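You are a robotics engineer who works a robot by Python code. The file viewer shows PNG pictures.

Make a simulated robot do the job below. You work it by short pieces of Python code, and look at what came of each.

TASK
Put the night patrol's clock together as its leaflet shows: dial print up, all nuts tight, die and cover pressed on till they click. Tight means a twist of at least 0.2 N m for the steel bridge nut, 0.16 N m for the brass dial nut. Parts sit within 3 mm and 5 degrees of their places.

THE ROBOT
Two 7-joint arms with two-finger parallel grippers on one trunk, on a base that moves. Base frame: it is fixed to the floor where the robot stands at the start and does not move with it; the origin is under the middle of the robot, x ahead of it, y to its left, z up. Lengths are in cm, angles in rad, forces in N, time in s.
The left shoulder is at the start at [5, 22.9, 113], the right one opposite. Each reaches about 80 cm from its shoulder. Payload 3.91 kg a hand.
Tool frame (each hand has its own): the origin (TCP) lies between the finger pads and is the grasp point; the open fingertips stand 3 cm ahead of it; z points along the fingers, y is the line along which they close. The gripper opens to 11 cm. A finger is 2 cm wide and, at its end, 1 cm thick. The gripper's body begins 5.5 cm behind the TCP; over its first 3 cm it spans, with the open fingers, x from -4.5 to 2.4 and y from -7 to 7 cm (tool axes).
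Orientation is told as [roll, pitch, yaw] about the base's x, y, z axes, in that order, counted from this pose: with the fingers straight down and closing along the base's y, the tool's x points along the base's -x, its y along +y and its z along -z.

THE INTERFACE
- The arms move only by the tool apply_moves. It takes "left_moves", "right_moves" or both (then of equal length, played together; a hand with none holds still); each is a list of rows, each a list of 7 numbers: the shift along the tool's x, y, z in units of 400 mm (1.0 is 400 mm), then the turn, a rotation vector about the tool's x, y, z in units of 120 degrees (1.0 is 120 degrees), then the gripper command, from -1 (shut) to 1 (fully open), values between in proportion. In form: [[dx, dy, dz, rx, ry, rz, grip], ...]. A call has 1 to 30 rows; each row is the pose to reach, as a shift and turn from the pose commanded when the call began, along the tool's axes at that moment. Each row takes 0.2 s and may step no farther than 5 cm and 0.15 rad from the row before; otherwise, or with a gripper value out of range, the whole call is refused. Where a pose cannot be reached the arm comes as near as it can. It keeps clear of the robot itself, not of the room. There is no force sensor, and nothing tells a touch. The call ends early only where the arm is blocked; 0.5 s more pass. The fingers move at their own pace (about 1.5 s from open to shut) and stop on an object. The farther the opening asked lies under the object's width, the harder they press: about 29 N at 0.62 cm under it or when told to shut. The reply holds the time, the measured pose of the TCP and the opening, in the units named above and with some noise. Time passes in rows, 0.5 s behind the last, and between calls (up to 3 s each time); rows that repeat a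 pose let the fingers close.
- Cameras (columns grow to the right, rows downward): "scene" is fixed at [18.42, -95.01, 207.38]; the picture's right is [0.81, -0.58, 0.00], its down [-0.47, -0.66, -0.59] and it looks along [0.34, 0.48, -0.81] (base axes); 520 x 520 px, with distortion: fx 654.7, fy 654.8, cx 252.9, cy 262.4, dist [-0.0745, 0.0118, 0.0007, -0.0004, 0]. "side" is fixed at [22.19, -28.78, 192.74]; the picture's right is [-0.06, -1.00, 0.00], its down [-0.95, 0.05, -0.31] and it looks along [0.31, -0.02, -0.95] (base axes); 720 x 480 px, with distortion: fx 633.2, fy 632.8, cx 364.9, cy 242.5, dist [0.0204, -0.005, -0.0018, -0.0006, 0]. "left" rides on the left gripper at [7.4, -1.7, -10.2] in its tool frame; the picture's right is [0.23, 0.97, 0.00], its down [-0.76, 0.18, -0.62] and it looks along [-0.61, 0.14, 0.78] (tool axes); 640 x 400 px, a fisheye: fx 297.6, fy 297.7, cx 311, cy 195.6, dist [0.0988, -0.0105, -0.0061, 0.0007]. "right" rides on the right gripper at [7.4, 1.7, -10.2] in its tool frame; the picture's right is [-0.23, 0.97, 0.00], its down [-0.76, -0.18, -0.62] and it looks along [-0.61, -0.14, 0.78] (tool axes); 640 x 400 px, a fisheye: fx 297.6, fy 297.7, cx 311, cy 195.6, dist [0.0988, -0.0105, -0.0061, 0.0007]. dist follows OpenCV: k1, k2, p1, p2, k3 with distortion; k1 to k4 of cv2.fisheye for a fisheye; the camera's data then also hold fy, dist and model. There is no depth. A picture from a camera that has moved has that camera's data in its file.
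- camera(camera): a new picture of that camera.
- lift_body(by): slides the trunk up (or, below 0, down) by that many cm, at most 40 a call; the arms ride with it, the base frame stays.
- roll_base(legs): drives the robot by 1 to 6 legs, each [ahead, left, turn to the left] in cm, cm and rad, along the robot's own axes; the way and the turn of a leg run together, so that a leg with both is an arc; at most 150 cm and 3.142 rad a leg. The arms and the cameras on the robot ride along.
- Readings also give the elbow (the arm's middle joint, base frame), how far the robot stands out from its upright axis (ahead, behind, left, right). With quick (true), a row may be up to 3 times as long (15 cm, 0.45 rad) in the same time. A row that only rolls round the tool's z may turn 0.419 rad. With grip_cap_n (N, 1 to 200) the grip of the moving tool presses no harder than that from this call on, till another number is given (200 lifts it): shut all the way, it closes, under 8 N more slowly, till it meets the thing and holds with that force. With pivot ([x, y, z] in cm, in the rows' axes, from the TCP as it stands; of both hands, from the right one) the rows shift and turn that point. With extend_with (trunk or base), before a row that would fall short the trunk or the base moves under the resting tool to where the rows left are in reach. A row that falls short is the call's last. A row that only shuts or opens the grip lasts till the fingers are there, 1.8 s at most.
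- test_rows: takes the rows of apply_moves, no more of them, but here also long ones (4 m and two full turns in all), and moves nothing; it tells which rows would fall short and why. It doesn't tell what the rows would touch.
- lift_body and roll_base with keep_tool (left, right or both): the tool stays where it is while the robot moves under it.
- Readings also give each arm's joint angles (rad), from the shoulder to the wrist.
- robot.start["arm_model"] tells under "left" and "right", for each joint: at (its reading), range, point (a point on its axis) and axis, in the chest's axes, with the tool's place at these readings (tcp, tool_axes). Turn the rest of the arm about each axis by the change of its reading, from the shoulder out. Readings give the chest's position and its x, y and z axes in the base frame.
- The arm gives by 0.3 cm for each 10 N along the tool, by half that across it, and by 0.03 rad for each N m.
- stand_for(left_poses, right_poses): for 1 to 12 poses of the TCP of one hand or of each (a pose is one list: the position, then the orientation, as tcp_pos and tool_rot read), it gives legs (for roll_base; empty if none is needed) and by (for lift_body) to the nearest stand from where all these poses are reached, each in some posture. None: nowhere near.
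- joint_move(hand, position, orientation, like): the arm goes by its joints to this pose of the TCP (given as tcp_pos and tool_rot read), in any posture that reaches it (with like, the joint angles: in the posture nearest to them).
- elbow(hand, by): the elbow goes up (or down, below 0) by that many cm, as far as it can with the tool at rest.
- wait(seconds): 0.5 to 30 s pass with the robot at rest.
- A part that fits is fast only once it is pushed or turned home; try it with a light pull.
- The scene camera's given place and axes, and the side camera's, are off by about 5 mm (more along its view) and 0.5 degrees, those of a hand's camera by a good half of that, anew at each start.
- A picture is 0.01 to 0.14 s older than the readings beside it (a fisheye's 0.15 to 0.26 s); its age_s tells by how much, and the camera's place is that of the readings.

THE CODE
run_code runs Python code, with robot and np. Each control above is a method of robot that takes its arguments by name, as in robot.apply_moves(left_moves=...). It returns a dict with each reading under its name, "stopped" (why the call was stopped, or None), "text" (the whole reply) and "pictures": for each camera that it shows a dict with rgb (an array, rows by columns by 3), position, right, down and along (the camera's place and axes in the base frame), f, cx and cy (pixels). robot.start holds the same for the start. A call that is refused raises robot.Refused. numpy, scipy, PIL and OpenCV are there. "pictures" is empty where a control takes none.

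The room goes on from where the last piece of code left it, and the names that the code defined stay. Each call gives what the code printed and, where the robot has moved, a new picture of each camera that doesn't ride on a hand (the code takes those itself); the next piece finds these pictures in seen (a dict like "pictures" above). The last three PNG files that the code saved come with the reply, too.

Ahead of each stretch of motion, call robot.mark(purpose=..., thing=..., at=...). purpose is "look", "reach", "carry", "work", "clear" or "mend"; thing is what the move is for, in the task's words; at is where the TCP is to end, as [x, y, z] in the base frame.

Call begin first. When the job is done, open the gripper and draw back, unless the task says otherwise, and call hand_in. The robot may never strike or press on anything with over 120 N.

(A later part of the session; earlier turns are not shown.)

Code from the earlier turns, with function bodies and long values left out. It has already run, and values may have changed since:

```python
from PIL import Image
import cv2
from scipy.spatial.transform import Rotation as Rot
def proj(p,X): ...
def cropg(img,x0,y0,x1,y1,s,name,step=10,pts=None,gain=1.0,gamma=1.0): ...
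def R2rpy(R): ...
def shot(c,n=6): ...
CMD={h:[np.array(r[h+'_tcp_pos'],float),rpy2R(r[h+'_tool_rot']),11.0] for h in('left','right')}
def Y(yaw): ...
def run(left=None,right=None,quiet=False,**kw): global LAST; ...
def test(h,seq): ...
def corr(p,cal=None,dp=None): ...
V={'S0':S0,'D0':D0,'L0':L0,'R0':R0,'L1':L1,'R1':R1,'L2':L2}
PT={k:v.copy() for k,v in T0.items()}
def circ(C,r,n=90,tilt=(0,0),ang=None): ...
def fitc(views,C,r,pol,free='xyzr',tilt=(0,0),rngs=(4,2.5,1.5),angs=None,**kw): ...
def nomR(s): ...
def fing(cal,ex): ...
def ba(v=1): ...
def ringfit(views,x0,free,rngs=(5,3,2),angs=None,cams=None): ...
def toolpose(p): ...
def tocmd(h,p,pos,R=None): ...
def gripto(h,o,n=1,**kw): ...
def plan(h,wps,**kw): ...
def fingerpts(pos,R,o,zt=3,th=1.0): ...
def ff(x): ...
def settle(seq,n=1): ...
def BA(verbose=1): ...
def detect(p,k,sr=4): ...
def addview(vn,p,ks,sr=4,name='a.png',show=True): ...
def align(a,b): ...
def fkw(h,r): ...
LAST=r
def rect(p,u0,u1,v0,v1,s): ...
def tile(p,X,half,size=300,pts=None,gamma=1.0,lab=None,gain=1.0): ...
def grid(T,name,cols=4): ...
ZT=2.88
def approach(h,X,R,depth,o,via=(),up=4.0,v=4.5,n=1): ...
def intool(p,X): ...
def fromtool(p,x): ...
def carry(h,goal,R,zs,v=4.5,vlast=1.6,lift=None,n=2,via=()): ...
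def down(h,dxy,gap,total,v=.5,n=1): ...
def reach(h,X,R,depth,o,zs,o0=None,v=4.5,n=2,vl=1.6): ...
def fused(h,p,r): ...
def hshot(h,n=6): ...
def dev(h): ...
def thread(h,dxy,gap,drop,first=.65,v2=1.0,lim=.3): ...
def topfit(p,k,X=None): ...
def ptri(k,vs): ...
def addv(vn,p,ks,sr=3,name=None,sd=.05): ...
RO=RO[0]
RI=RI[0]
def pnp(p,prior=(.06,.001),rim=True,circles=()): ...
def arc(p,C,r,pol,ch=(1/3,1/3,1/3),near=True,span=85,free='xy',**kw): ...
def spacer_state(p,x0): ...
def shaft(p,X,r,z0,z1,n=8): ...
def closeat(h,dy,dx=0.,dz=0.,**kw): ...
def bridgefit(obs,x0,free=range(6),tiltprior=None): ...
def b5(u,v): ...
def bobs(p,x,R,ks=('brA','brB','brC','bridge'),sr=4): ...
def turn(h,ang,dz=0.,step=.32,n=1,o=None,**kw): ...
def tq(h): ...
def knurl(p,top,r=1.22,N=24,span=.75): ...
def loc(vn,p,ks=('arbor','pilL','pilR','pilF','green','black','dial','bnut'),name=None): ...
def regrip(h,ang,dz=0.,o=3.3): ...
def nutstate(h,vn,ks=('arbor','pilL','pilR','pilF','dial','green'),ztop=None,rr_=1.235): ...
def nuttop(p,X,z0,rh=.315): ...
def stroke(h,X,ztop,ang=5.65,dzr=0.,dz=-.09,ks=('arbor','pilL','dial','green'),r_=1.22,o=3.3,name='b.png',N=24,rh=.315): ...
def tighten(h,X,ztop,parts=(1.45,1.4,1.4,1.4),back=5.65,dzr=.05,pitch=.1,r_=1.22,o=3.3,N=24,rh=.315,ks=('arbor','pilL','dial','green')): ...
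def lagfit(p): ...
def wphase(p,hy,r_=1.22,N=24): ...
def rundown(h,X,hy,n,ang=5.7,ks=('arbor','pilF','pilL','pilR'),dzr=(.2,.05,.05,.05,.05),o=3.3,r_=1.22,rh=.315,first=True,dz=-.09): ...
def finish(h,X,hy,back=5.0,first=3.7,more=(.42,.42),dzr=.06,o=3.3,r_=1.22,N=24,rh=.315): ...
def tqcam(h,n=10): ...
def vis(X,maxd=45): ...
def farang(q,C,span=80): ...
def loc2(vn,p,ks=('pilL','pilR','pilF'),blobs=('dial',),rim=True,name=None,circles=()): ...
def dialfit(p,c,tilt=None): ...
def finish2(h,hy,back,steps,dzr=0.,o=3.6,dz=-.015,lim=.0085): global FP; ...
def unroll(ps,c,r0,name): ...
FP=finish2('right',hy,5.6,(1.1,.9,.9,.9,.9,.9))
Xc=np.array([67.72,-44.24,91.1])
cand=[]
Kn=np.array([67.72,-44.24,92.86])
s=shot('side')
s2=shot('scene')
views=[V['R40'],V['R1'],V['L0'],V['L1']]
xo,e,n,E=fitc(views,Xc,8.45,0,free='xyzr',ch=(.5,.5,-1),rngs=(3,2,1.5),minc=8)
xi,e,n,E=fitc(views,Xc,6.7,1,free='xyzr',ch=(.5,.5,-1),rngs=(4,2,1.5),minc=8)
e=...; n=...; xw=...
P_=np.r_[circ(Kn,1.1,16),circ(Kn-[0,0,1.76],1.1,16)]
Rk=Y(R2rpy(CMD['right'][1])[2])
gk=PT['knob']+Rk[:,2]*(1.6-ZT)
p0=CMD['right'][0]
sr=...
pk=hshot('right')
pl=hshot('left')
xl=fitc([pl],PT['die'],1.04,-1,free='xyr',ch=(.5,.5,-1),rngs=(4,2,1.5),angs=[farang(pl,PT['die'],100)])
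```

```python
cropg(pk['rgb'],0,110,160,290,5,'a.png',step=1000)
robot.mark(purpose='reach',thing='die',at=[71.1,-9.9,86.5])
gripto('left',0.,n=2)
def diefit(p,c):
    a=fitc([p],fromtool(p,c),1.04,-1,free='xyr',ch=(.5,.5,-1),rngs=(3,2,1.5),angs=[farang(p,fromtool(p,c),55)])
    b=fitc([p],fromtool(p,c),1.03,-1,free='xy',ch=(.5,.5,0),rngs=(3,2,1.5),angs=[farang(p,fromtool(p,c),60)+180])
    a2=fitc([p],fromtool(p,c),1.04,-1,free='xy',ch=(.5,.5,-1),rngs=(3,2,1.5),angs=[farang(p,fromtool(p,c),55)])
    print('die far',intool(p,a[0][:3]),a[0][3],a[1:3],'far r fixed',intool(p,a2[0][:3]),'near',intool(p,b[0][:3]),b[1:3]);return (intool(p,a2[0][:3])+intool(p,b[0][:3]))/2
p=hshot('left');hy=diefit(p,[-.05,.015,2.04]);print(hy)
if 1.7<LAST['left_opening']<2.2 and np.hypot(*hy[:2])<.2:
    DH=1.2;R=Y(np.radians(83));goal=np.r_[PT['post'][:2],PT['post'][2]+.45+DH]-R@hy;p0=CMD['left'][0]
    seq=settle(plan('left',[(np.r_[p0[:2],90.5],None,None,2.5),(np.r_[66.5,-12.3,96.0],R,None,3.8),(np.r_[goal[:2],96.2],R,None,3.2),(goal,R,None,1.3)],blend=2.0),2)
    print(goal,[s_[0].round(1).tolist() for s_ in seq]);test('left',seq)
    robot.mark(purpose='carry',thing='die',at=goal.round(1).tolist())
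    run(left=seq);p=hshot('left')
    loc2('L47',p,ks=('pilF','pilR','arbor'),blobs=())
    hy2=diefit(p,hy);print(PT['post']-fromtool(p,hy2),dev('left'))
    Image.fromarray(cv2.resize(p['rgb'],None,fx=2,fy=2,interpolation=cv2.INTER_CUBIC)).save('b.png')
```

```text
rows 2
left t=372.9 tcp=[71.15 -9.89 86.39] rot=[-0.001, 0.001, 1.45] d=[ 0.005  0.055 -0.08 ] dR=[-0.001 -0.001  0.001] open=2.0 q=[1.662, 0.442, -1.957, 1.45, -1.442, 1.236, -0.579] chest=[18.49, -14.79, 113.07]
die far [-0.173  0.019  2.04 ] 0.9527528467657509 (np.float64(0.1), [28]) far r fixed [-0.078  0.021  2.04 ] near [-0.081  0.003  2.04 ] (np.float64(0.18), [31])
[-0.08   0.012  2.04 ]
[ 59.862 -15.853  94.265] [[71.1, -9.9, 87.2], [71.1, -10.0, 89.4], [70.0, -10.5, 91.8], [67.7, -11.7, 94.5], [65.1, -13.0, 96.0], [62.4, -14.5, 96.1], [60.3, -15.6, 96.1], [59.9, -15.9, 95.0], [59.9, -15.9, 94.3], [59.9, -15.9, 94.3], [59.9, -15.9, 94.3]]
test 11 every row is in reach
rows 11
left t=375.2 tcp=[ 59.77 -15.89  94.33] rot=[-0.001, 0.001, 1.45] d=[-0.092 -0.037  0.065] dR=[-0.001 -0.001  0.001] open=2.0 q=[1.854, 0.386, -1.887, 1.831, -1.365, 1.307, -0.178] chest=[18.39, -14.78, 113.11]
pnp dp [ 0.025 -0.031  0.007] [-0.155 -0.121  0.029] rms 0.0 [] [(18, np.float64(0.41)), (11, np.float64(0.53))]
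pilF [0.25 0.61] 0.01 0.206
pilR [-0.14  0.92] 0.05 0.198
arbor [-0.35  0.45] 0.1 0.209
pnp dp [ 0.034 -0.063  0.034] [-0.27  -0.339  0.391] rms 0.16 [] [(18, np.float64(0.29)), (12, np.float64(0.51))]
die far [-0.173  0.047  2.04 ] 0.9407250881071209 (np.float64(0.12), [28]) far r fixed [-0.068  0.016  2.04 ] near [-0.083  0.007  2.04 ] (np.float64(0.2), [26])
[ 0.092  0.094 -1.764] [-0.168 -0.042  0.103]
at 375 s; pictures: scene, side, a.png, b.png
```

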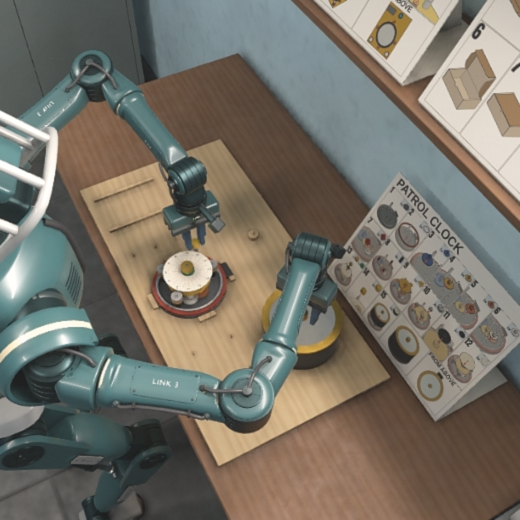

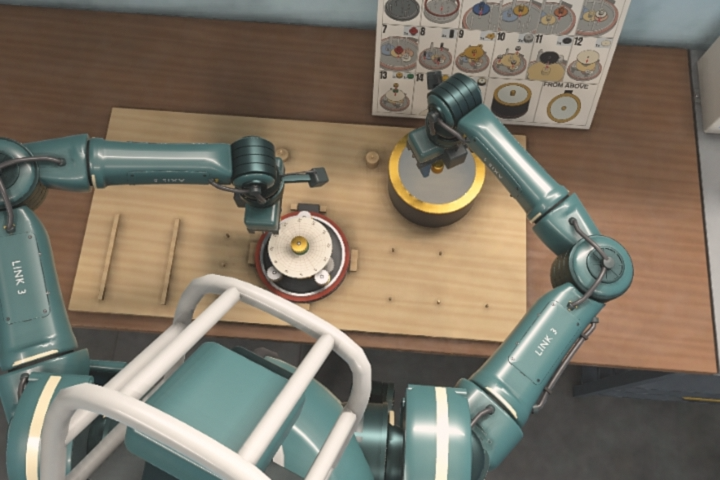

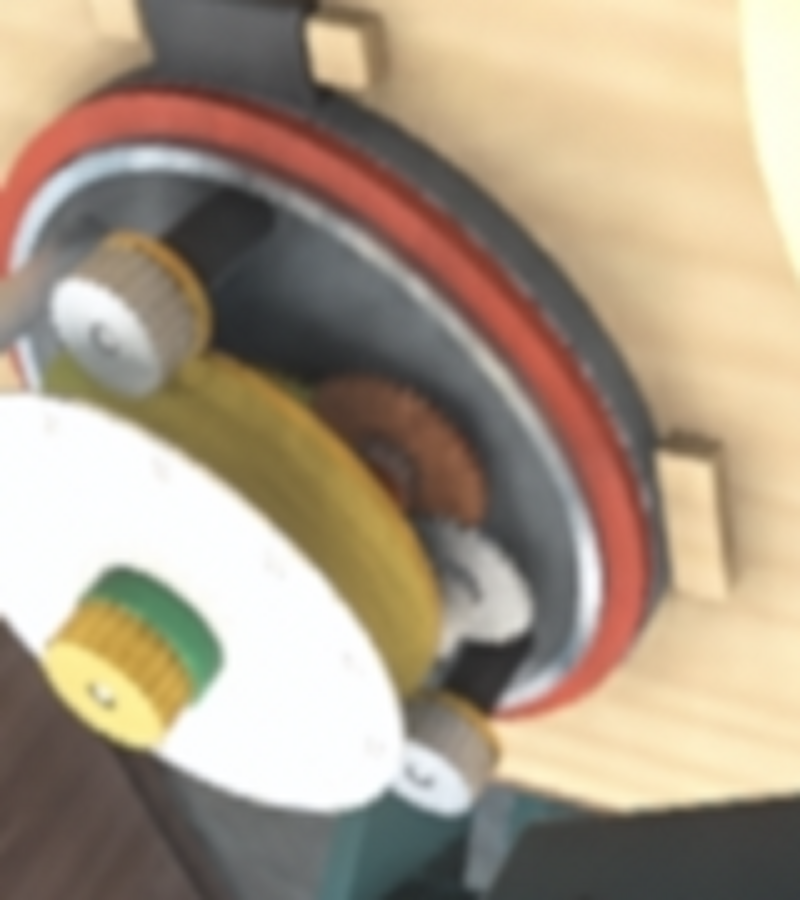

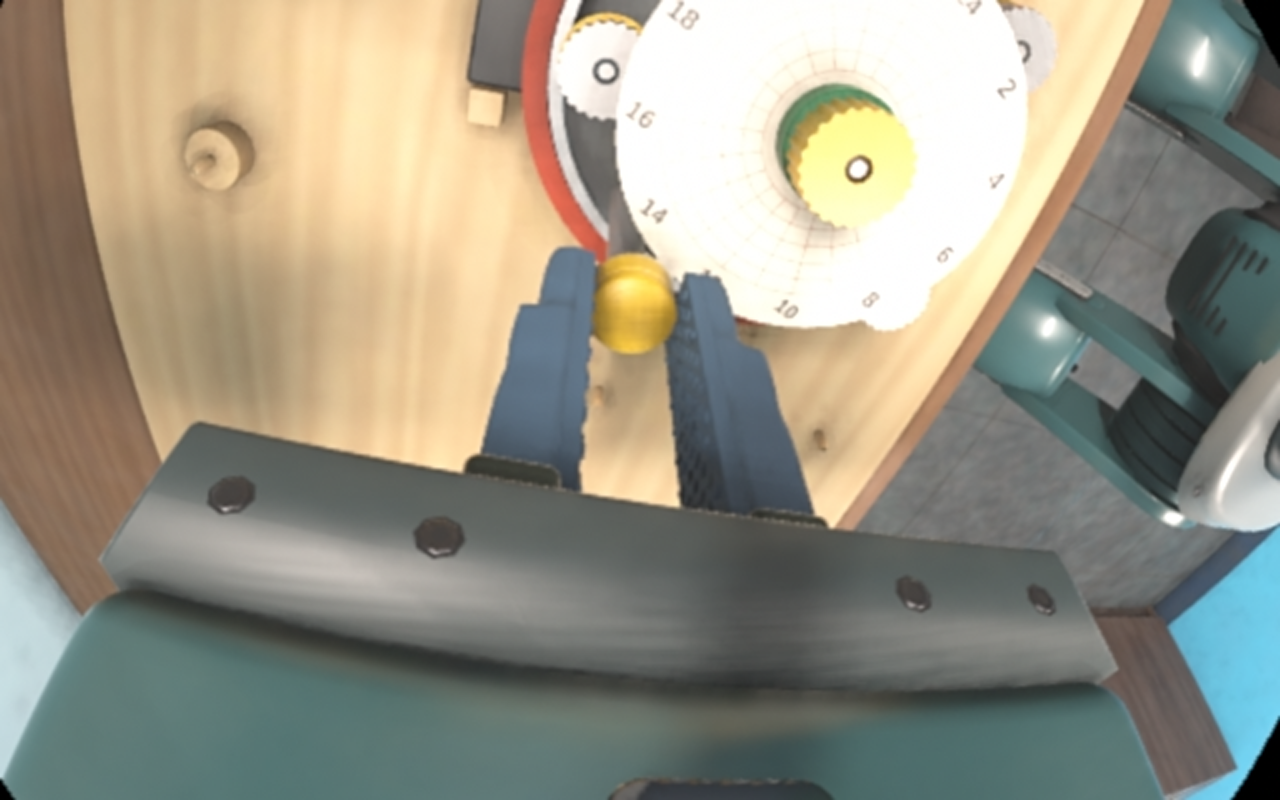

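```python
hy=hy2;e=PT['post']-fromtool(p,hy);d0=dev('left');ztop0=fromtool(p,hy)[2];zc0=CMD['left'][0][2]
robot.mark(purpose='work',thing='die',at=[59.9,-15.8,93.1])
run(left=down('left',e[:2],.56,.56+.35,v=.3,n=2));print(d0,dev('left'))
p=hshot('left');loc2('L48',p,ks=('pilF','pilR','arbor'),blobs=());hy2=diefit(p,hy);print('die top',fromtool(p,hy2))
grid([tile(p,fromtool(p,hy),2.6,600)],'b.png',1)
```

```text
rows 6
left t=376.5 tcp=[ 60.03 -15.63  93.28] rot=[-0.001, 0.001, 1.45] d=[ 0.075  0.128 -0.075] dR=[-0.001 -0.001  0.001] open=2.0 q=[1.834, 0.386, -1.901, 1.827, -1.386, 1.292, -0.176] chest=[18.38, -14.78, 113.11]
[-0.168 -0.042  0.103] [-0.069  0.05  -0.079]
pnp dp [ 0.02  -0.032  0.004] [-0.152 -0.091  0.035] rms 0.0 [] [(16, np.float64(0.48)), (11, np.float64(0.56))]
pilF [0.68 1.22] 0.08 0.207
pilR [-0.53  2.93] 0.17 0.285
arbor [0.56 1.77] 0.09 0.217
pnp dp [ 0.051 -0.084 -0.025] [-0.216 -0.295  0.219] rms 0.1 [] [(18, np.float64(0.31)), (11, np.float64(0.69))]
die far [-0.137  0.039  2.04 ] 0.9729431973263735 (np.float64(0.11), [28]) far r fixed [-0.066  0.018  2.04 ] near [-0.068  0.016  2.04 ] (np.float64(0.13), [29])
die top [ 59.935 -15.747  91.229]
at 377 s; pictures: scene, side, b.png
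```

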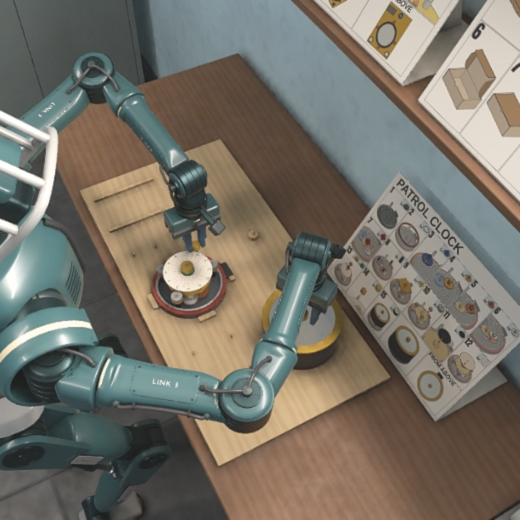

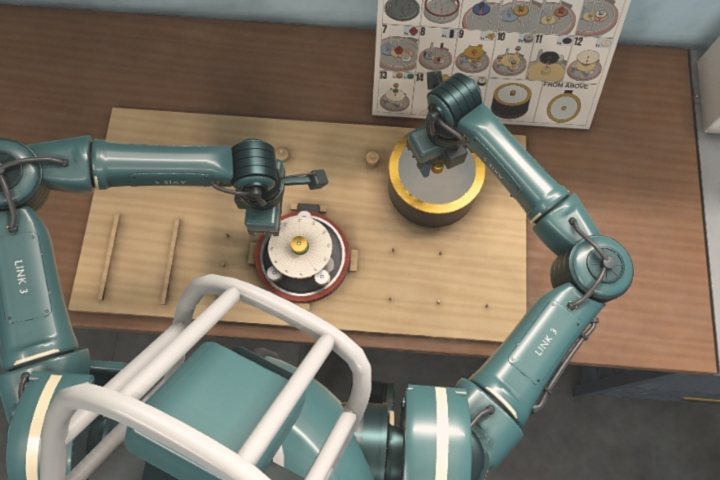

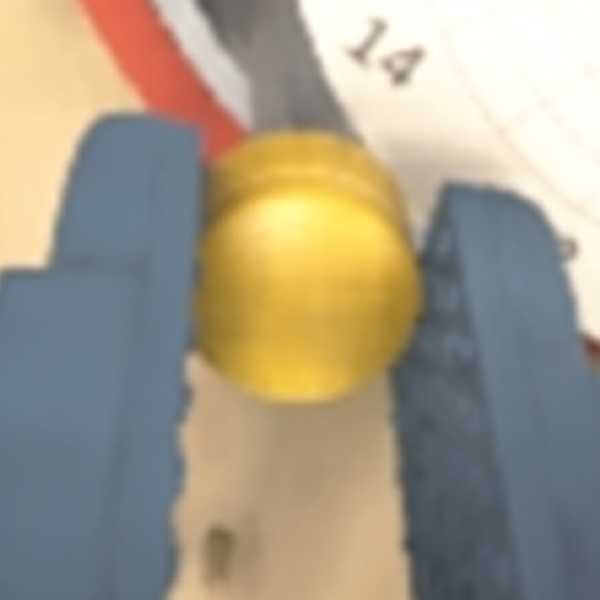

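```python
def diestate(tag):
    p=hshot('left');loc2(tag,p,ks=('pilF','arbor'),blobs=());hy2=diefit(p,hy)
    # the die stands on the post, so its shift along the camera's sight line gives its height
    c=corr(p)['position'];X=fromtool(p,hy2);t=((PT['post'][:2]-c[:2])@(X[:2]-c[:2]))/((X[:2]-c[:2])@(X[:2]-c[:2]))
    print(tag,'die top',X,'on axis',c+t*(X-c),'dev',dev('left'),'cmd',CMD['left'][0],'open',LAST['left_opening']);return p
run(left=down('left',np.array([-.04,-.02]),.0,.8,v=.27,n=2)[1:]);p=diestate('L49')
grid([tile(p,fromtool(p,hy),2.6,600)],'b.png',1)
```

```text
rows 5
left t=377.6 tcp=[ 59.92 -15.76  93.13] rot=[-0.001, -0.001, 1.45] d=[0.005 0.018 0.575] dR=[ 0.001 -0.001  0.001] open=2.0 q=[1.831, 0.382, -1.901, 1.824, -1.389, 1.292, -0.176] chest=[18.43, -14.78, 113.09]
pnp dp [ 0.05  -0.003  0.004] [-0.002 -0.282 -0.036] rms 0.0 [] [(16, np.float64(0.33)), (13, np.float64(0.59))]
pilF [-0.4  -0.32] 0.12 0.204
arbor [-1.72 -0.74] 0.09 0.215
pnp dp [ 0.026 -0.011  0.102] [ 0.156 -0.186  0.115] rms 0.13 [] [(16, np.float64(0.53)), (13, np.float64(0.51))]
die far [-0.157  0.043  2.04 ] 0.9580202009493449 (np.float64(0.1), [28]) far r fixed [-0.071  0.015  2.04 ] near [-0.067  0.017  2.04 ] (np.float64(0.19), [29])
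L49 die top [ 59.883 -15.748  91.102] on axis [ 59.886 -15.768  91.136] dev [-0.    -0.045  0.621] cmd [ 59.915 -15.778  92.555] open 2.0
at 378 s; pictures: scene, side, b.png
```

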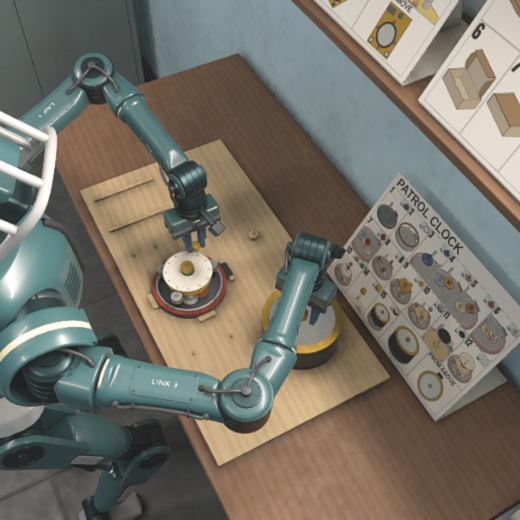

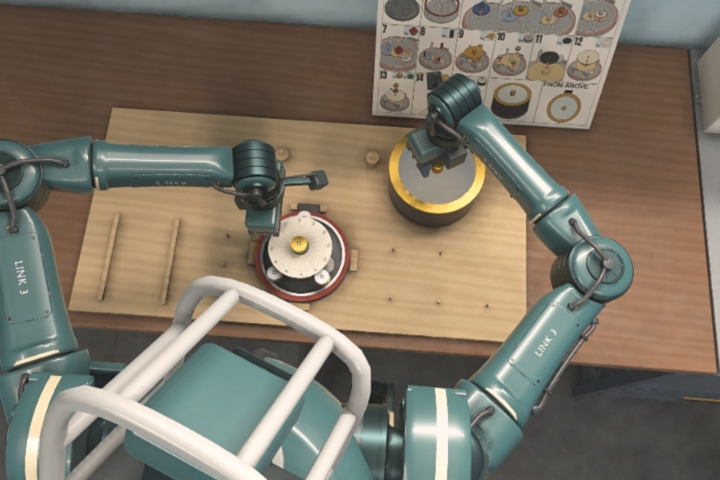

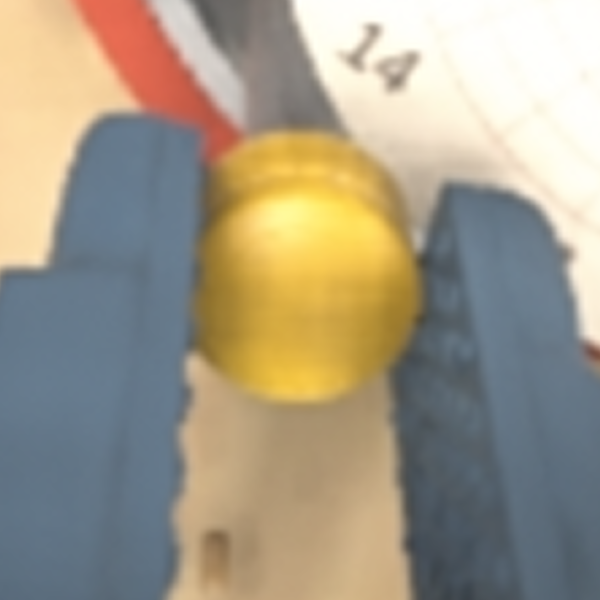

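```python
P0,Rc,_=CMD['left']
run(left=[(P0-[0,0,.17],Rc,0.),(P0-[0,0,.33],Rc,0.),(P0-[0,0,.33],Rc,0.)]);p1=diestate('L50')
zs=CMD['left'][0][2]+dev('left')[2];print('seat tcp',zs)
P0=CMD['left'][0].copy();P1=np.r_[P0[:2],zs+.22]
run(left=[(P0+(P1-P0)*f,Rc,0.) for f in(.35,.7,.9,1,1,1)]);p2=diestate('L51')
grid([tile(q,fromtool(q,hy),2.6,600) for q in(p1,p2)],'b.png',2)
```

```text
rows 3
left t=378.3 tcp=[ 59.88 -15.72  93.06] rot=[-0.002, 0.0, 1.452] d=[-0.035  0.058  0.835] dR=[-0.    -0.002  0.003] open=2.04 q=[1.829, 0.382, -1.902, 1.824, -1.393, 1.29, -0.175] chest=[18.4, -14.78, 113.09]
pnp dp [0.056 0.005 0.031] [ 0.057 -0.239 -0.053] rms 0.0 [] [(16, np.float64(0.57)), (11, np.float64(0.52))]
pilF [-0.57 -0.39] 0.11 0.202
arbor [-2.72 -1.16] 0.09 0.212
pnp dp [0.021 0.003 0.139] [ 0.195 -0.297 -0.057] rms 0.49 [('arbor', [1.0, 0.1])] [(17, np.float64(0.62)), (12, np.float64(0.33))]
die far [-0.145  0.043  2.04 ] 0.9741870087996558 (np.float64(0.1), [28]) far r fixed [-0.072  0.022  2.04 ] near [-0.082  0.021  2.04 ] (np.float64(0.22), [29])
L50 die top [ 59.876 -15.722  91.013] on axis [ 59.883 -15.769  91.091] dev [-0.003 -0.035  0.871] cmd [ 59.915 -15.778  92.225] open 2.04
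seat tcp 93.09562870242931
rows 6
left t=379.6 tcp=[ 59.89 -15.72  93.06] rot=[0.001, 0.001, 1.45] d=[-0.025  0.058 -0.256] dR=[-0.001  0.001  0.001] open=1.99 q=[1.829, 0.384, -1.899, 1.827, -1.389, 1.292, -0.175] chest=[18.49, -14.79, 112.98]
pnp dp [ 0.043 -0.041 -0.   ] [-0.215 -0.227  0.03 ] rms 0.0 [] [(16, np.float64(0.36)), (11, np.float64(0.64))]
pilF [ 0.06 -0.14] 0.1 0.204
arbor [-0.17  0.07] 0.1 0.216
pnp dp [ 0.044 -0.043  0.01 ] [-0.179 -0.213  0.23 ] rms 0.09 [] [(16, np.float64(0.4)), (13, np.float64(0.6))]
die far [-0.157  0.038  2.04 ] 1.012497803878684 (np.float64(0.1), [28]) far r fixed [-0.125  0.032  2.04 ] near [-0.112  0.028  2.04 ] (np.float64(0.12), [29])
L51 die top [ 59.886 -15.72   91.068] on axis [ 59.892 -15.767  91.145] dev [-0.056 -0.029 -0.288] cmd [ 59.915 -15.778  93.316] open 1.99
at 380 s; pictures: scene, side, b.png
```

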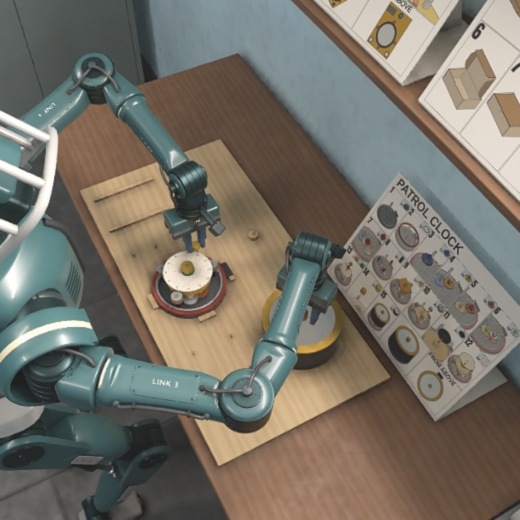

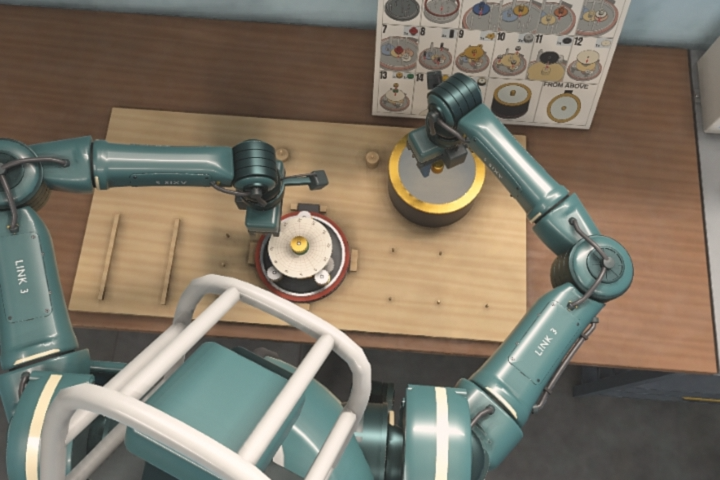

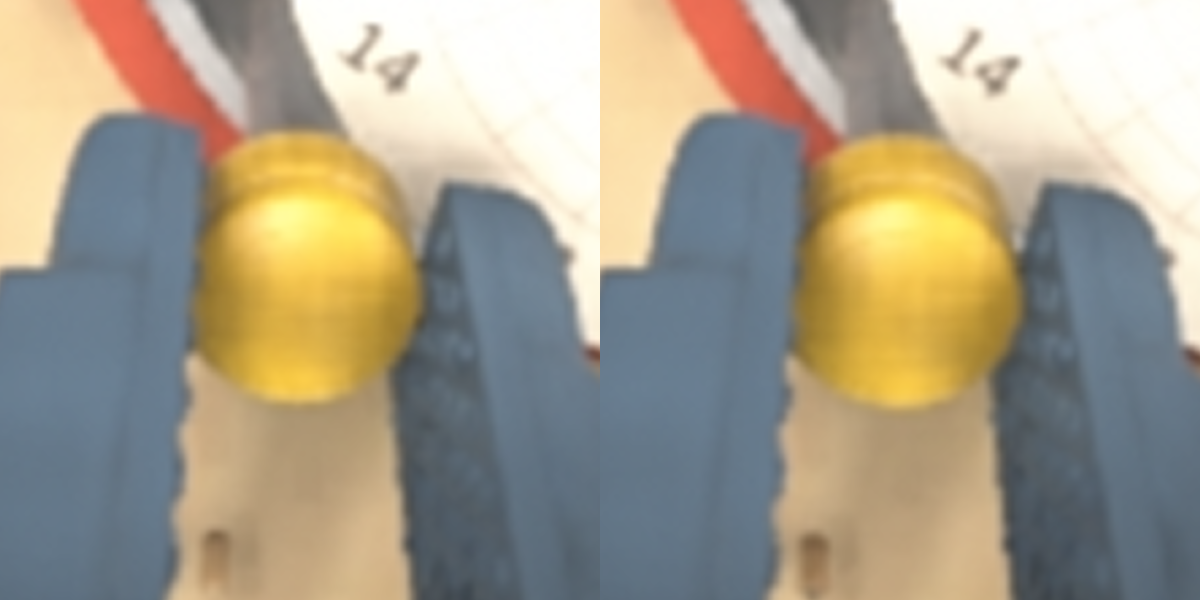

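```python
robot.mark(purpose='clear',thing='die',at=[55,2,92.5])
P0,Rc,_=CMD['left'];Pn=np.r_[P0[:2],93.1]
run(left=[(Pn,Rc,0.),(Pn,Rc,3.4)],quiet=True)
p=hshot('left');loc2('L52',p,ks=('pilF','arbor'),blobs=())
xt_=fitc([p],np.r_[PT['post'][:2],91.07],1.04,-1,free='z',ch=(.5,.5,-1),rngs=(3,2,1.5),angs=[farang(p,PT['post'],55)]);print('die top',xt_[:3])
grid([tile(p,PT['post'],2.6,500,pts=circ(xt_[0][:3],1.04,24))],'a.png',1)
Rs=Y(np.radians(-10))
seq=settle(plan('left',[(np.r_[P0[:2],95.8],None,None,2.5),(np.array([58.3,-9.5,95.8]),Y(np.radians(52)),None,3.5),(np.array([55,2,92.5]),Rs,None,3.5)],blend=2.0),2)
print([ (s_[0].round(1).tolist(),round(np.degrees(R2rpy(s_[1])[2]))) for s_ in seq]);test('left',seq)
run(left=seq);pl=hshot('left')
Image.fromarray(cv2.resize(pl['rgb'],None,fx=2,fy=2,interpolation=cv2.INTER_CUBIC)).save('b.png')
```

```text
pnp dp [ 0.059 -0.04   0.002] [-0.205 -0.295  0.016] rms 0.0 [] [(18, np.float64(0.41)), (12, np.float64(0.68))]
pilF [-0.3   0.04] 0.1 0.204
arbor [-1.64 -0.39] 0.1 0.21
pnp dp [ 0.039 -0.06   0.09 ] [-0.156 -0.275  0.137] rms 0.15 [] [(18, np.float64(0.58)), (12, np.float64(0.47))]
die top (array([ 59.86 , -15.772,  91.15 ,   1.04 ,   0.   ,   0.   ]), np.float64(0.3), [28])
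[([59.9, -15.8, 93.8], 83), ([59.8, -15.4, 95.5], 82), ([59.6, -14.5, 95.8], 77), ([59.2, -13.0, 95.8], 69), ([58.8, -11.5, 95.8], 62), ([58.4, -9.9, 95.7], 54), ([58.0, -8.5, 95.5], 47), ([57.6, -7.1, 95.1], 39), ([57.2, -5.7, 94.7], 32), ([56.8, -4.3, 94.3], 24), ([56.4, -2.9, 93.9], 16), ([56.0, -1.5, 93.5], 9), ([55.6, -0.1, 93.1], 1), ([55.3, 1.1, 92.8], -5), ([55.1, 1.8, 92.6], -9), ([55.0, 2.0, 92.5], -10), ([55.0, 2.0, 92.5], -10), ([55.0, 2.0, 92.5], -10)]
test 18 every row is in reach
rows 18
left t=384.3 tcp=[54.99  1.99 92.56] rot=[-0.001, 0.004, -0.18] d=[-0.01 -0.01  0.06] dR=[-0.     0.004 -0.005] open=3.4 q=[1.88, 1.031, -1.965, 2.286, -1.532, 1.374, -1.963] chest=[18.43, -14.67, 112.67]
at 384 s; pictures: scene, side, a.png, b.png
```

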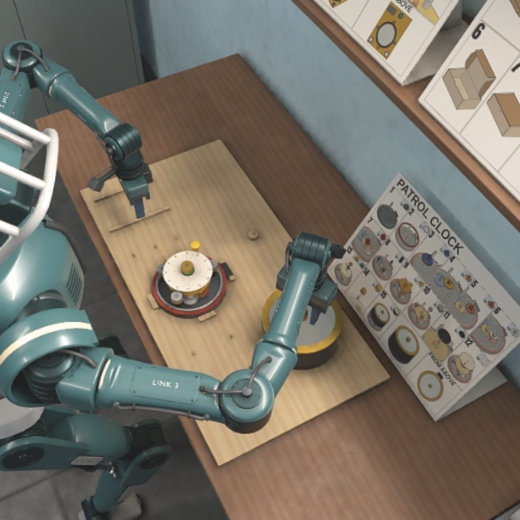

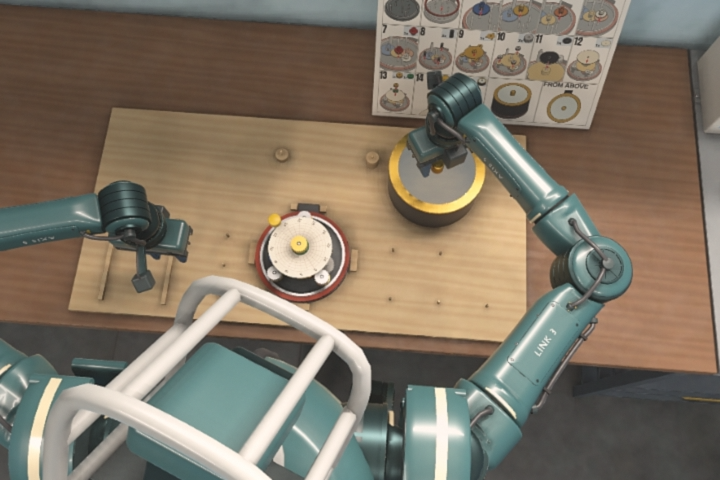

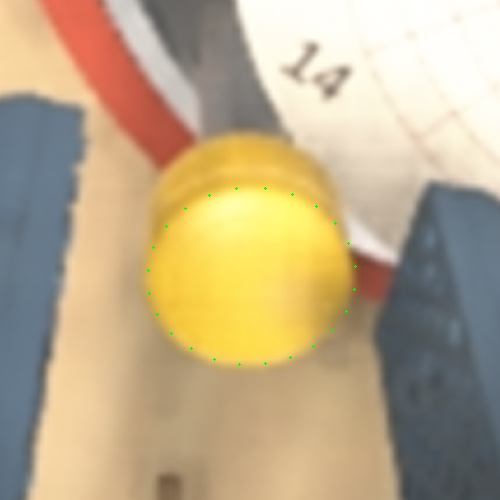

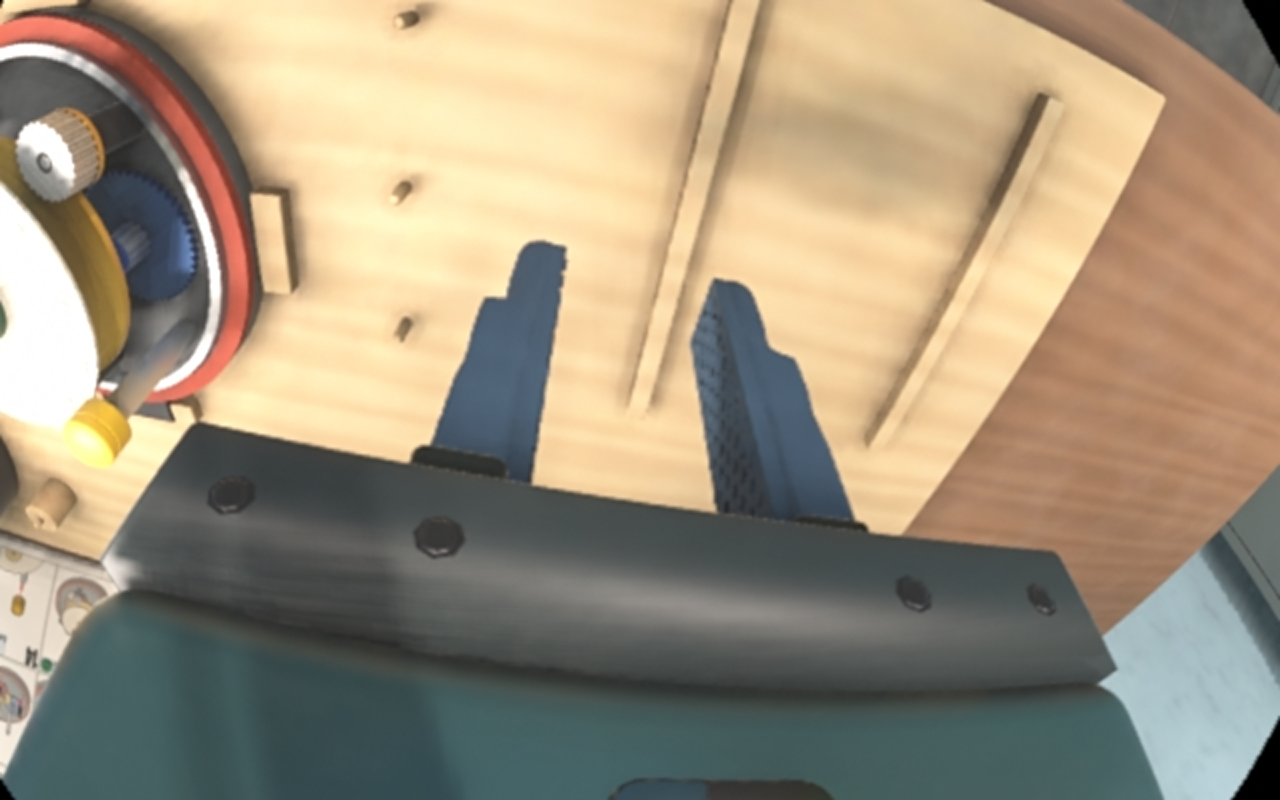

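```python
loc2('L53',pl,ks=('pilL',),blobs=())
xt_=fitc([pl,V['L52']],np.r_[PT['post'][:2],91.1],1.04,-1,free='xyz',ch=(.5,.5,-1),rngs=(3,2,1.5),angs=[farang(q,PT['post'],70) for q in (pl,V['L52'])]);print('die top',xt_[:3])
pk=hshot('right');loc2('R46',pk,ks=('pilF','pilR'),blobs=())
def coverfit(p,c,ri=6.8,free='xyzab',name=None):
    tp,Rt=toolpose(p);C=fromtool(p,c)
    xi,e,n,E=fitc([p],C,ri,1,free=free,ch=(.5,.5,-1),rngs=(5,3,2,1.5),minc=12);nn=Rot.from_rotvec([xi[4],xi[5],0]).apply([0,0,1])
    xo,e2,n2,E2=fitc([p],xi[:3],8.4,0,free='xyr',tilt=xi[4:],ch=(.5,.5,-1),rngs=(3,2,1.5),minc=8)
    print('inner',xi,e,n,'tool',intool(p,xi[:3]),'n',(nn@Rt).round(4),'| outer',intool(p,xo[:3]),xo[3].round(3),e2,n2)
    if name: cropg(p['rgb'],130,0,490,260,3,name,step=1000,pts=proj(corr(p),np.r_[circ(xi[:3],xi[3],60,tilt=xi[4:]),circ(xo[:3],xo[3],60,tilt=xi[4:])]))
    return xi,nn
xi,nn=coverfit(pk,intool(pk,[67.72,-44.27,91.13]),name='a.png')
xk=fitc([pk],np.r_[xi[:2],92.85],1.1,1,free='xyz',ch=(-.5,-.5,1),angs=[farang(pk,xi[:3],80)],rngs=(3,2,1.5));print('knob',xk[:3],intool(pk,xk[0][:3]))
xk=fitc([pk],np.r_[xi[:2],91.05],1.1,1,free='xyz',ch=(-.5,-.5,1),angs=[farang(pk,xi[:3],80)+180],rngs=(3,2,1.5));print('knob foot',xk[:3],intool(pk,xk[0][:3]))
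cropg(pl['rgb'],0,0,200,260,4,'b.png',step=1000,pts=proj(corr(pl),np.r_[circ(RI[:3],RI[3],90),circ(RO[:3],RO[3],90),circ(np.r_[RI[:2],84.03],8.44,90),circ(xt_[0][:3],1.04,20)]))
```

```text
pnp dp [ 0.082 -0.037  0.026] [-0.264 -0.255  0.408] rms 0.0 [] [(43, np.float64(0.11)), (43, np.float64(0.11))]
pilL [-0.13  0.52] 0.03 0.191
pnp dp [ 0.075 -0.04   0.017] [-0.292 -0.384  0.495] rms 0.3 [] [(43, np.float64(0.1)), (43, np.float64(0.2))]
die top (array([ 59.902, -15.809,  91.203,   1.04 ,   0.   ,   0.   ]), np.float64(0.22), [36, 36])
pnp dp [ 0.083 -0.043  0.013] [ 0.071 -0.397 -0.304] rms 0.0 [] [(60, np.float64(0.3)), (57, np.float64(0.19))]
pilF [0.08 0.49] 0.05 0.127
pilR [-0.17 -0.21] 0.06 0.119
pnp dp [ 0.084 -0.043  0.013] [ 0.063 -0.388 -0.307] rms 0.0 [] [(60, np.float64(0.3)), (57, np.float64(0.2))]
inner [ 67.711 -44.333  91.068   6.8    -0.003   0.004] 0.1 [76] tool [-0.114 -0.032  3.334] n [ 0.007  0.001 -1.   ] | outer [-0.138 -0.063  3.334] 8.413 0.11 [43]
knob (array([ 67.075, -44.409,  92.036,   1.1  ,   0.   ,   0.   ]), np.float64(0.11), [41]) [-0.731 -0.193  2.365]
knob foot (array([ 67.349, -44.362,  90.462,   1.1  ,   0.   ,   0.   ]), np.float64(0.1), [41]) [-0.462 -0.139  3.94 ]
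at 384 s; pictures: a.png, b.png
```

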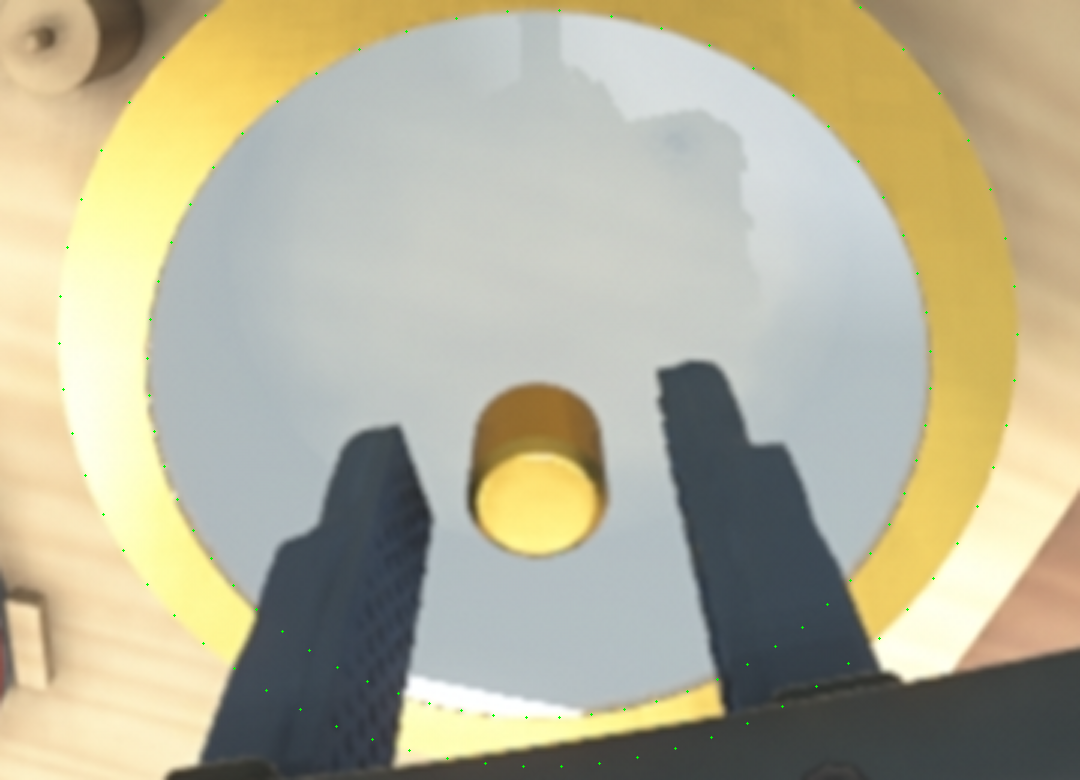

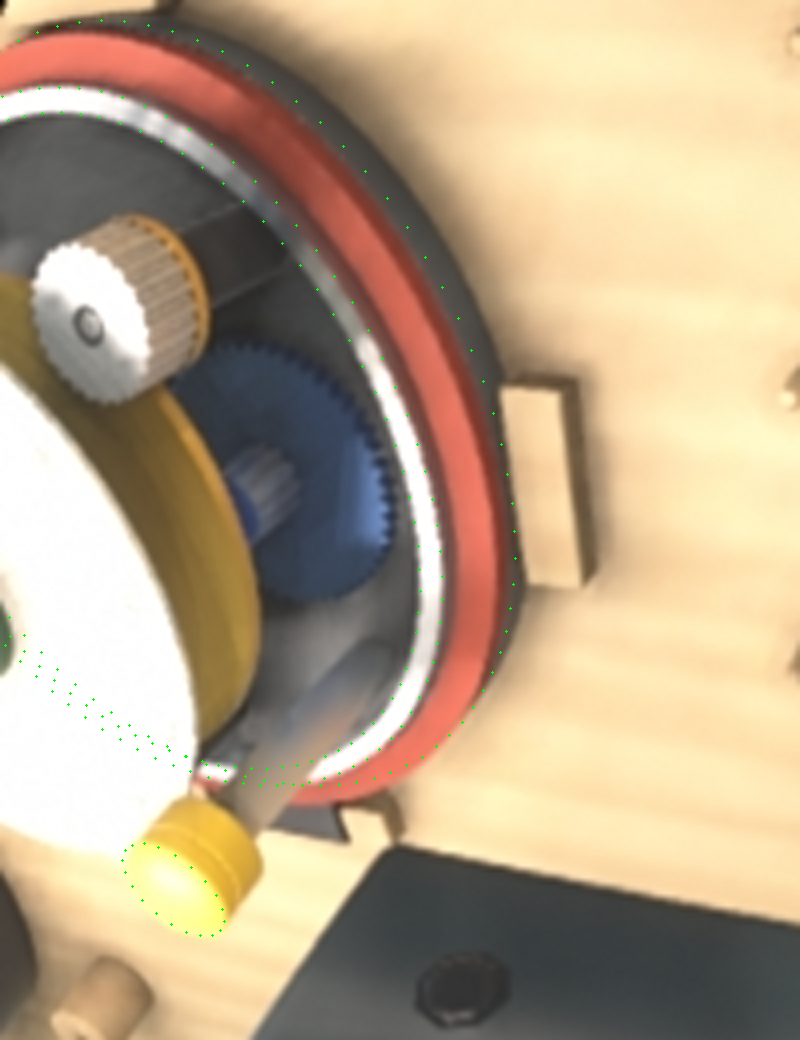

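```python
P_=PT['post']
for q,nm in((pl,'L53'),(V['L52'],'L52')):
    b=fitc([q],np.r_[P_[:2],89.9],1.0,-1,free='z',ch=(.5,.5,-1),rngs=(3,2,1.5),angs=[farang(q,P_,45)+180]);t_=fitc([q],np.r_[P_[:2],91.1],1.02,-1,free='z',ch=(.5,.5,0),rngs=(2,1.5),angs=[farang(q,P_,60)+180]);f_=fitc([q],np.r_[P_[:2],91.1],1.04,-1,free='z',ch=(.5,.5,-1),rngs=(2,1.5),angs=[farang(q,P_,60)])
    print(nm,'bottom',b[0][2].round(3),b[1:3],'top near',t_[0][2].round(3),t_[1:3],'top far',f_[0][2].round(3),f_[1:3])
pts=np.r_[circ(np.r_[P_[:2],89.87],1.0,24),circ(np.r_[P_[:2],91.07],1.03,24),circ(np.r_[P_[:2],84.3],.5,12)]
grid([tile(pl,P_,2.5,600,pts=pts),tile(pl,P_,2.5,600)],'a.png',2)
```

```text
L53 bottom 89.977 (np.float64(0.1), [23]) top near 91.153 (np.float64(0.1), [31]) top far 91.234 (np.float64(0.22), [31])
L52 bottom 89.924 (np.float64(0.39), [23]) top near 91.111 (np.float64(0.1), [31]) top far 91.151 (np.float64(0.3), [31])
at 384 s; pictures: a.png
```

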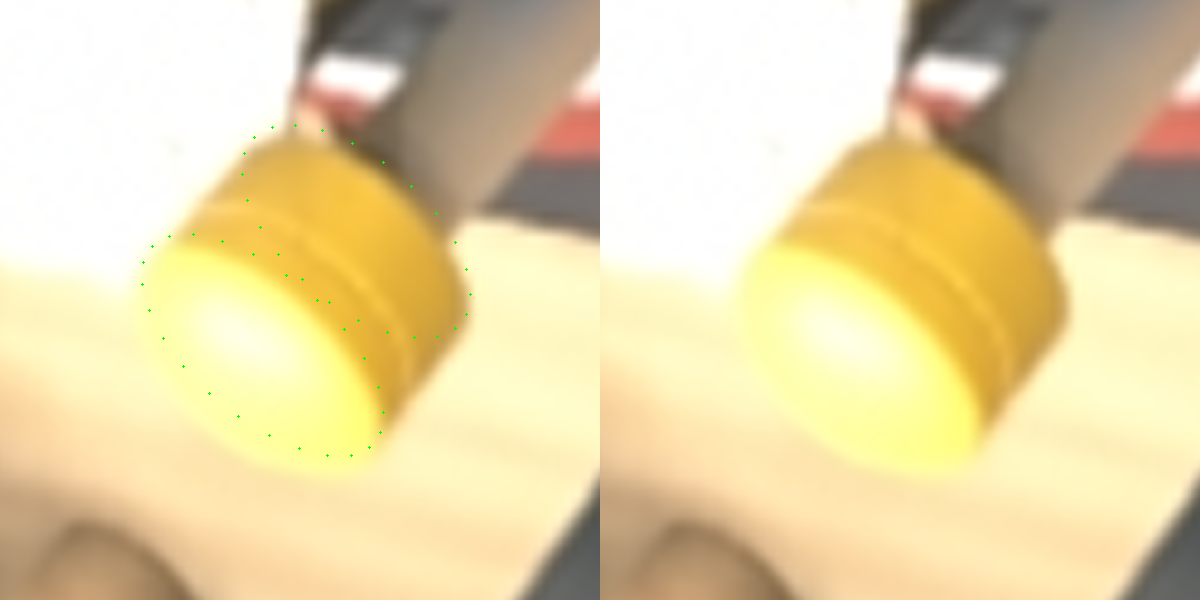

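```python
robot.mark(purpose='reach',thing='cover',at=[67.7,-44.3,94.1])
closeat('right',-.035,dx=-.1,dz=.17)
pk=hshot('right');xi,nn=coverfit(pk,[-.02,-.01,3.16],name='a.png');print(dev('right'))
```

```text
rows 2
right t=385.2 tcp=[ 67.76 -44.25  94.15] rot=[0.003, 0.002, -2.769] d=[0.146 0.024 0.04 ] dR=[-0.002 -0.003 -0.003] open=2.12 q=[1.489, 0.707, -1.429, 1.475, -1.642, 1.651, 0.248] chest=[18.43, -14.67, 112.67]
inner [ 67.62  -44.249  91.053   6.8    -0.002   0.003] 0.11 [75] tool [-0.071  0.017  3.124] n [ 0.006  0.002 -1.   ] | outer [-0.091 -0.012  3.123] 8.409 0.11 [43]
[0.089 0.103 0.099]
at 385 s; pictures: scene, side, a.png
```

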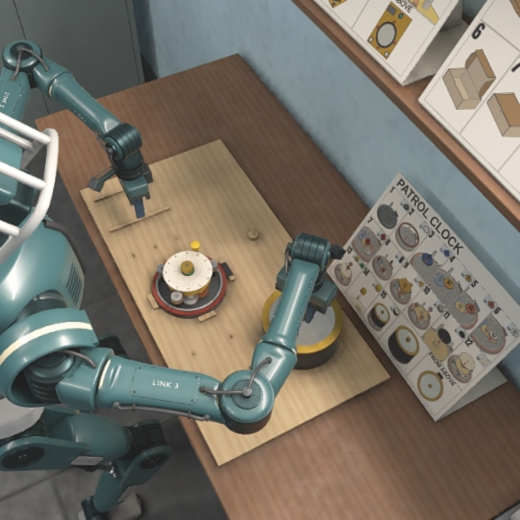

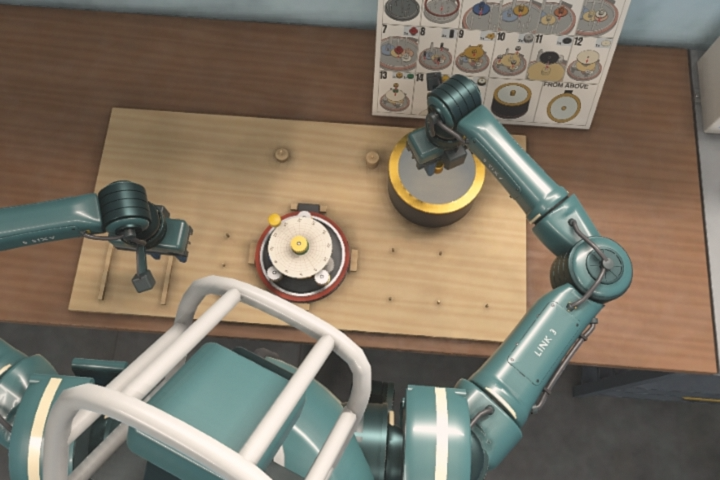

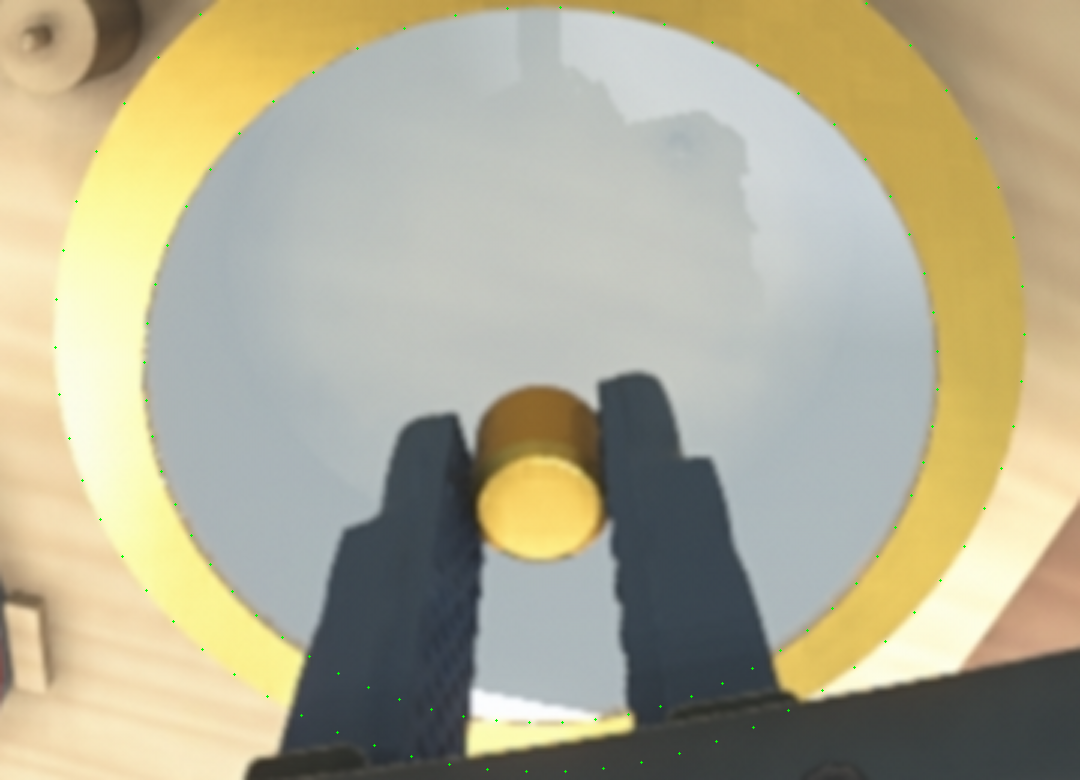

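```python
hc=np.array([-.08,0.,3.123]);CH=7.81;CB=np.array([55.165,-19.853]);Rk=CMD['right'][1]
goal=np.r_[CB,92.2+CH]-Rk@hc;p0=CMD['right'][0]
seq=settle(plan('right',[(p0+[0,0,2.],None,None,1.5),(np.r_[p0[:2],101.5],None,None,2.8),(np.r_[64.2,-37.4,104.2],None,None,3.2),(np.r_[goal[:2],104.2],None,None,3.2),(goal,None,None,1.0)],blend=1.8),3)
print(goal,[s_[0].round(1).tolist() for s_ in seq]);t=test('right',seq)
if 'every row is in reach' in t['text']:
    robot.mark(purpose='carry',thing='cover',at=goal.round(1).tolist())
    run(right=seq);pk=hshot('right');pl2=hshot('left');xi,nn=coverfit(pk,hc);print(dev('right'),dev('left'))
    Image.fromarray(cv2.resize(pk['rgb'],None,fx=2,fy=2,interpolation=cv2.INTER_CUBIC)).save('a.png')
    cropg(pl2['rgb'],0,0,200,260,4,'b.png',step=1000)
```

```text
[ 55.239 -19.824 103.133] [[67.6, -44.3, 94.8], [67.6, -44.3, 96.3], [67.6, -44.3, 98.5], [67.5, -44.0, 101.1], [66.3, -41.7, 102.5], [65.1, -39.1, 103.5], [63.7, -36.5, 104.2], [62.4, -33.8, 104.2], [61.0, -31.1, 104.2], [59.6, -28.4, 104.2], [58.2, -25.7, 104.2], [56.9, -23.0, 104.2], [55.7, -20.7, 104.2], [55.2, -19.8, 103.8], [55.2, -19.8, 103.1], [55.2, -19.8, 103.1], [55.2, -19.8, 103.1], [55.2, -19.8, 103.1]]
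test 18 every row is in reach
rows 18
right t=388.9 tcp=[ 55.15 -19.67 103.16] rot=[0.001, 0.0, -2.768] d=[-0.089  0.154  0.027] dR=[-0.001 -0.    -0.002] open=2.12 q=[1.717, 0.276, -1.422, 1.822, -1.386, 1.716, 1.054] chest=[18.45, -14.67, 112.71]
inner [ 55.043 -19.718  99.999   6.8    -0.001  -0.003] 0.2 [60] tool [-0.093 -0.018  3.121] n [-0.002 -0.002 -1.   ] | outer [-0.142 -0.042  3.121] 8.435 0.3 [46]
[-0.122  0.184  0.007] [-0.012  0.011  0.009]
at 389 s; pictures: scene, side, a.png, b.png
```

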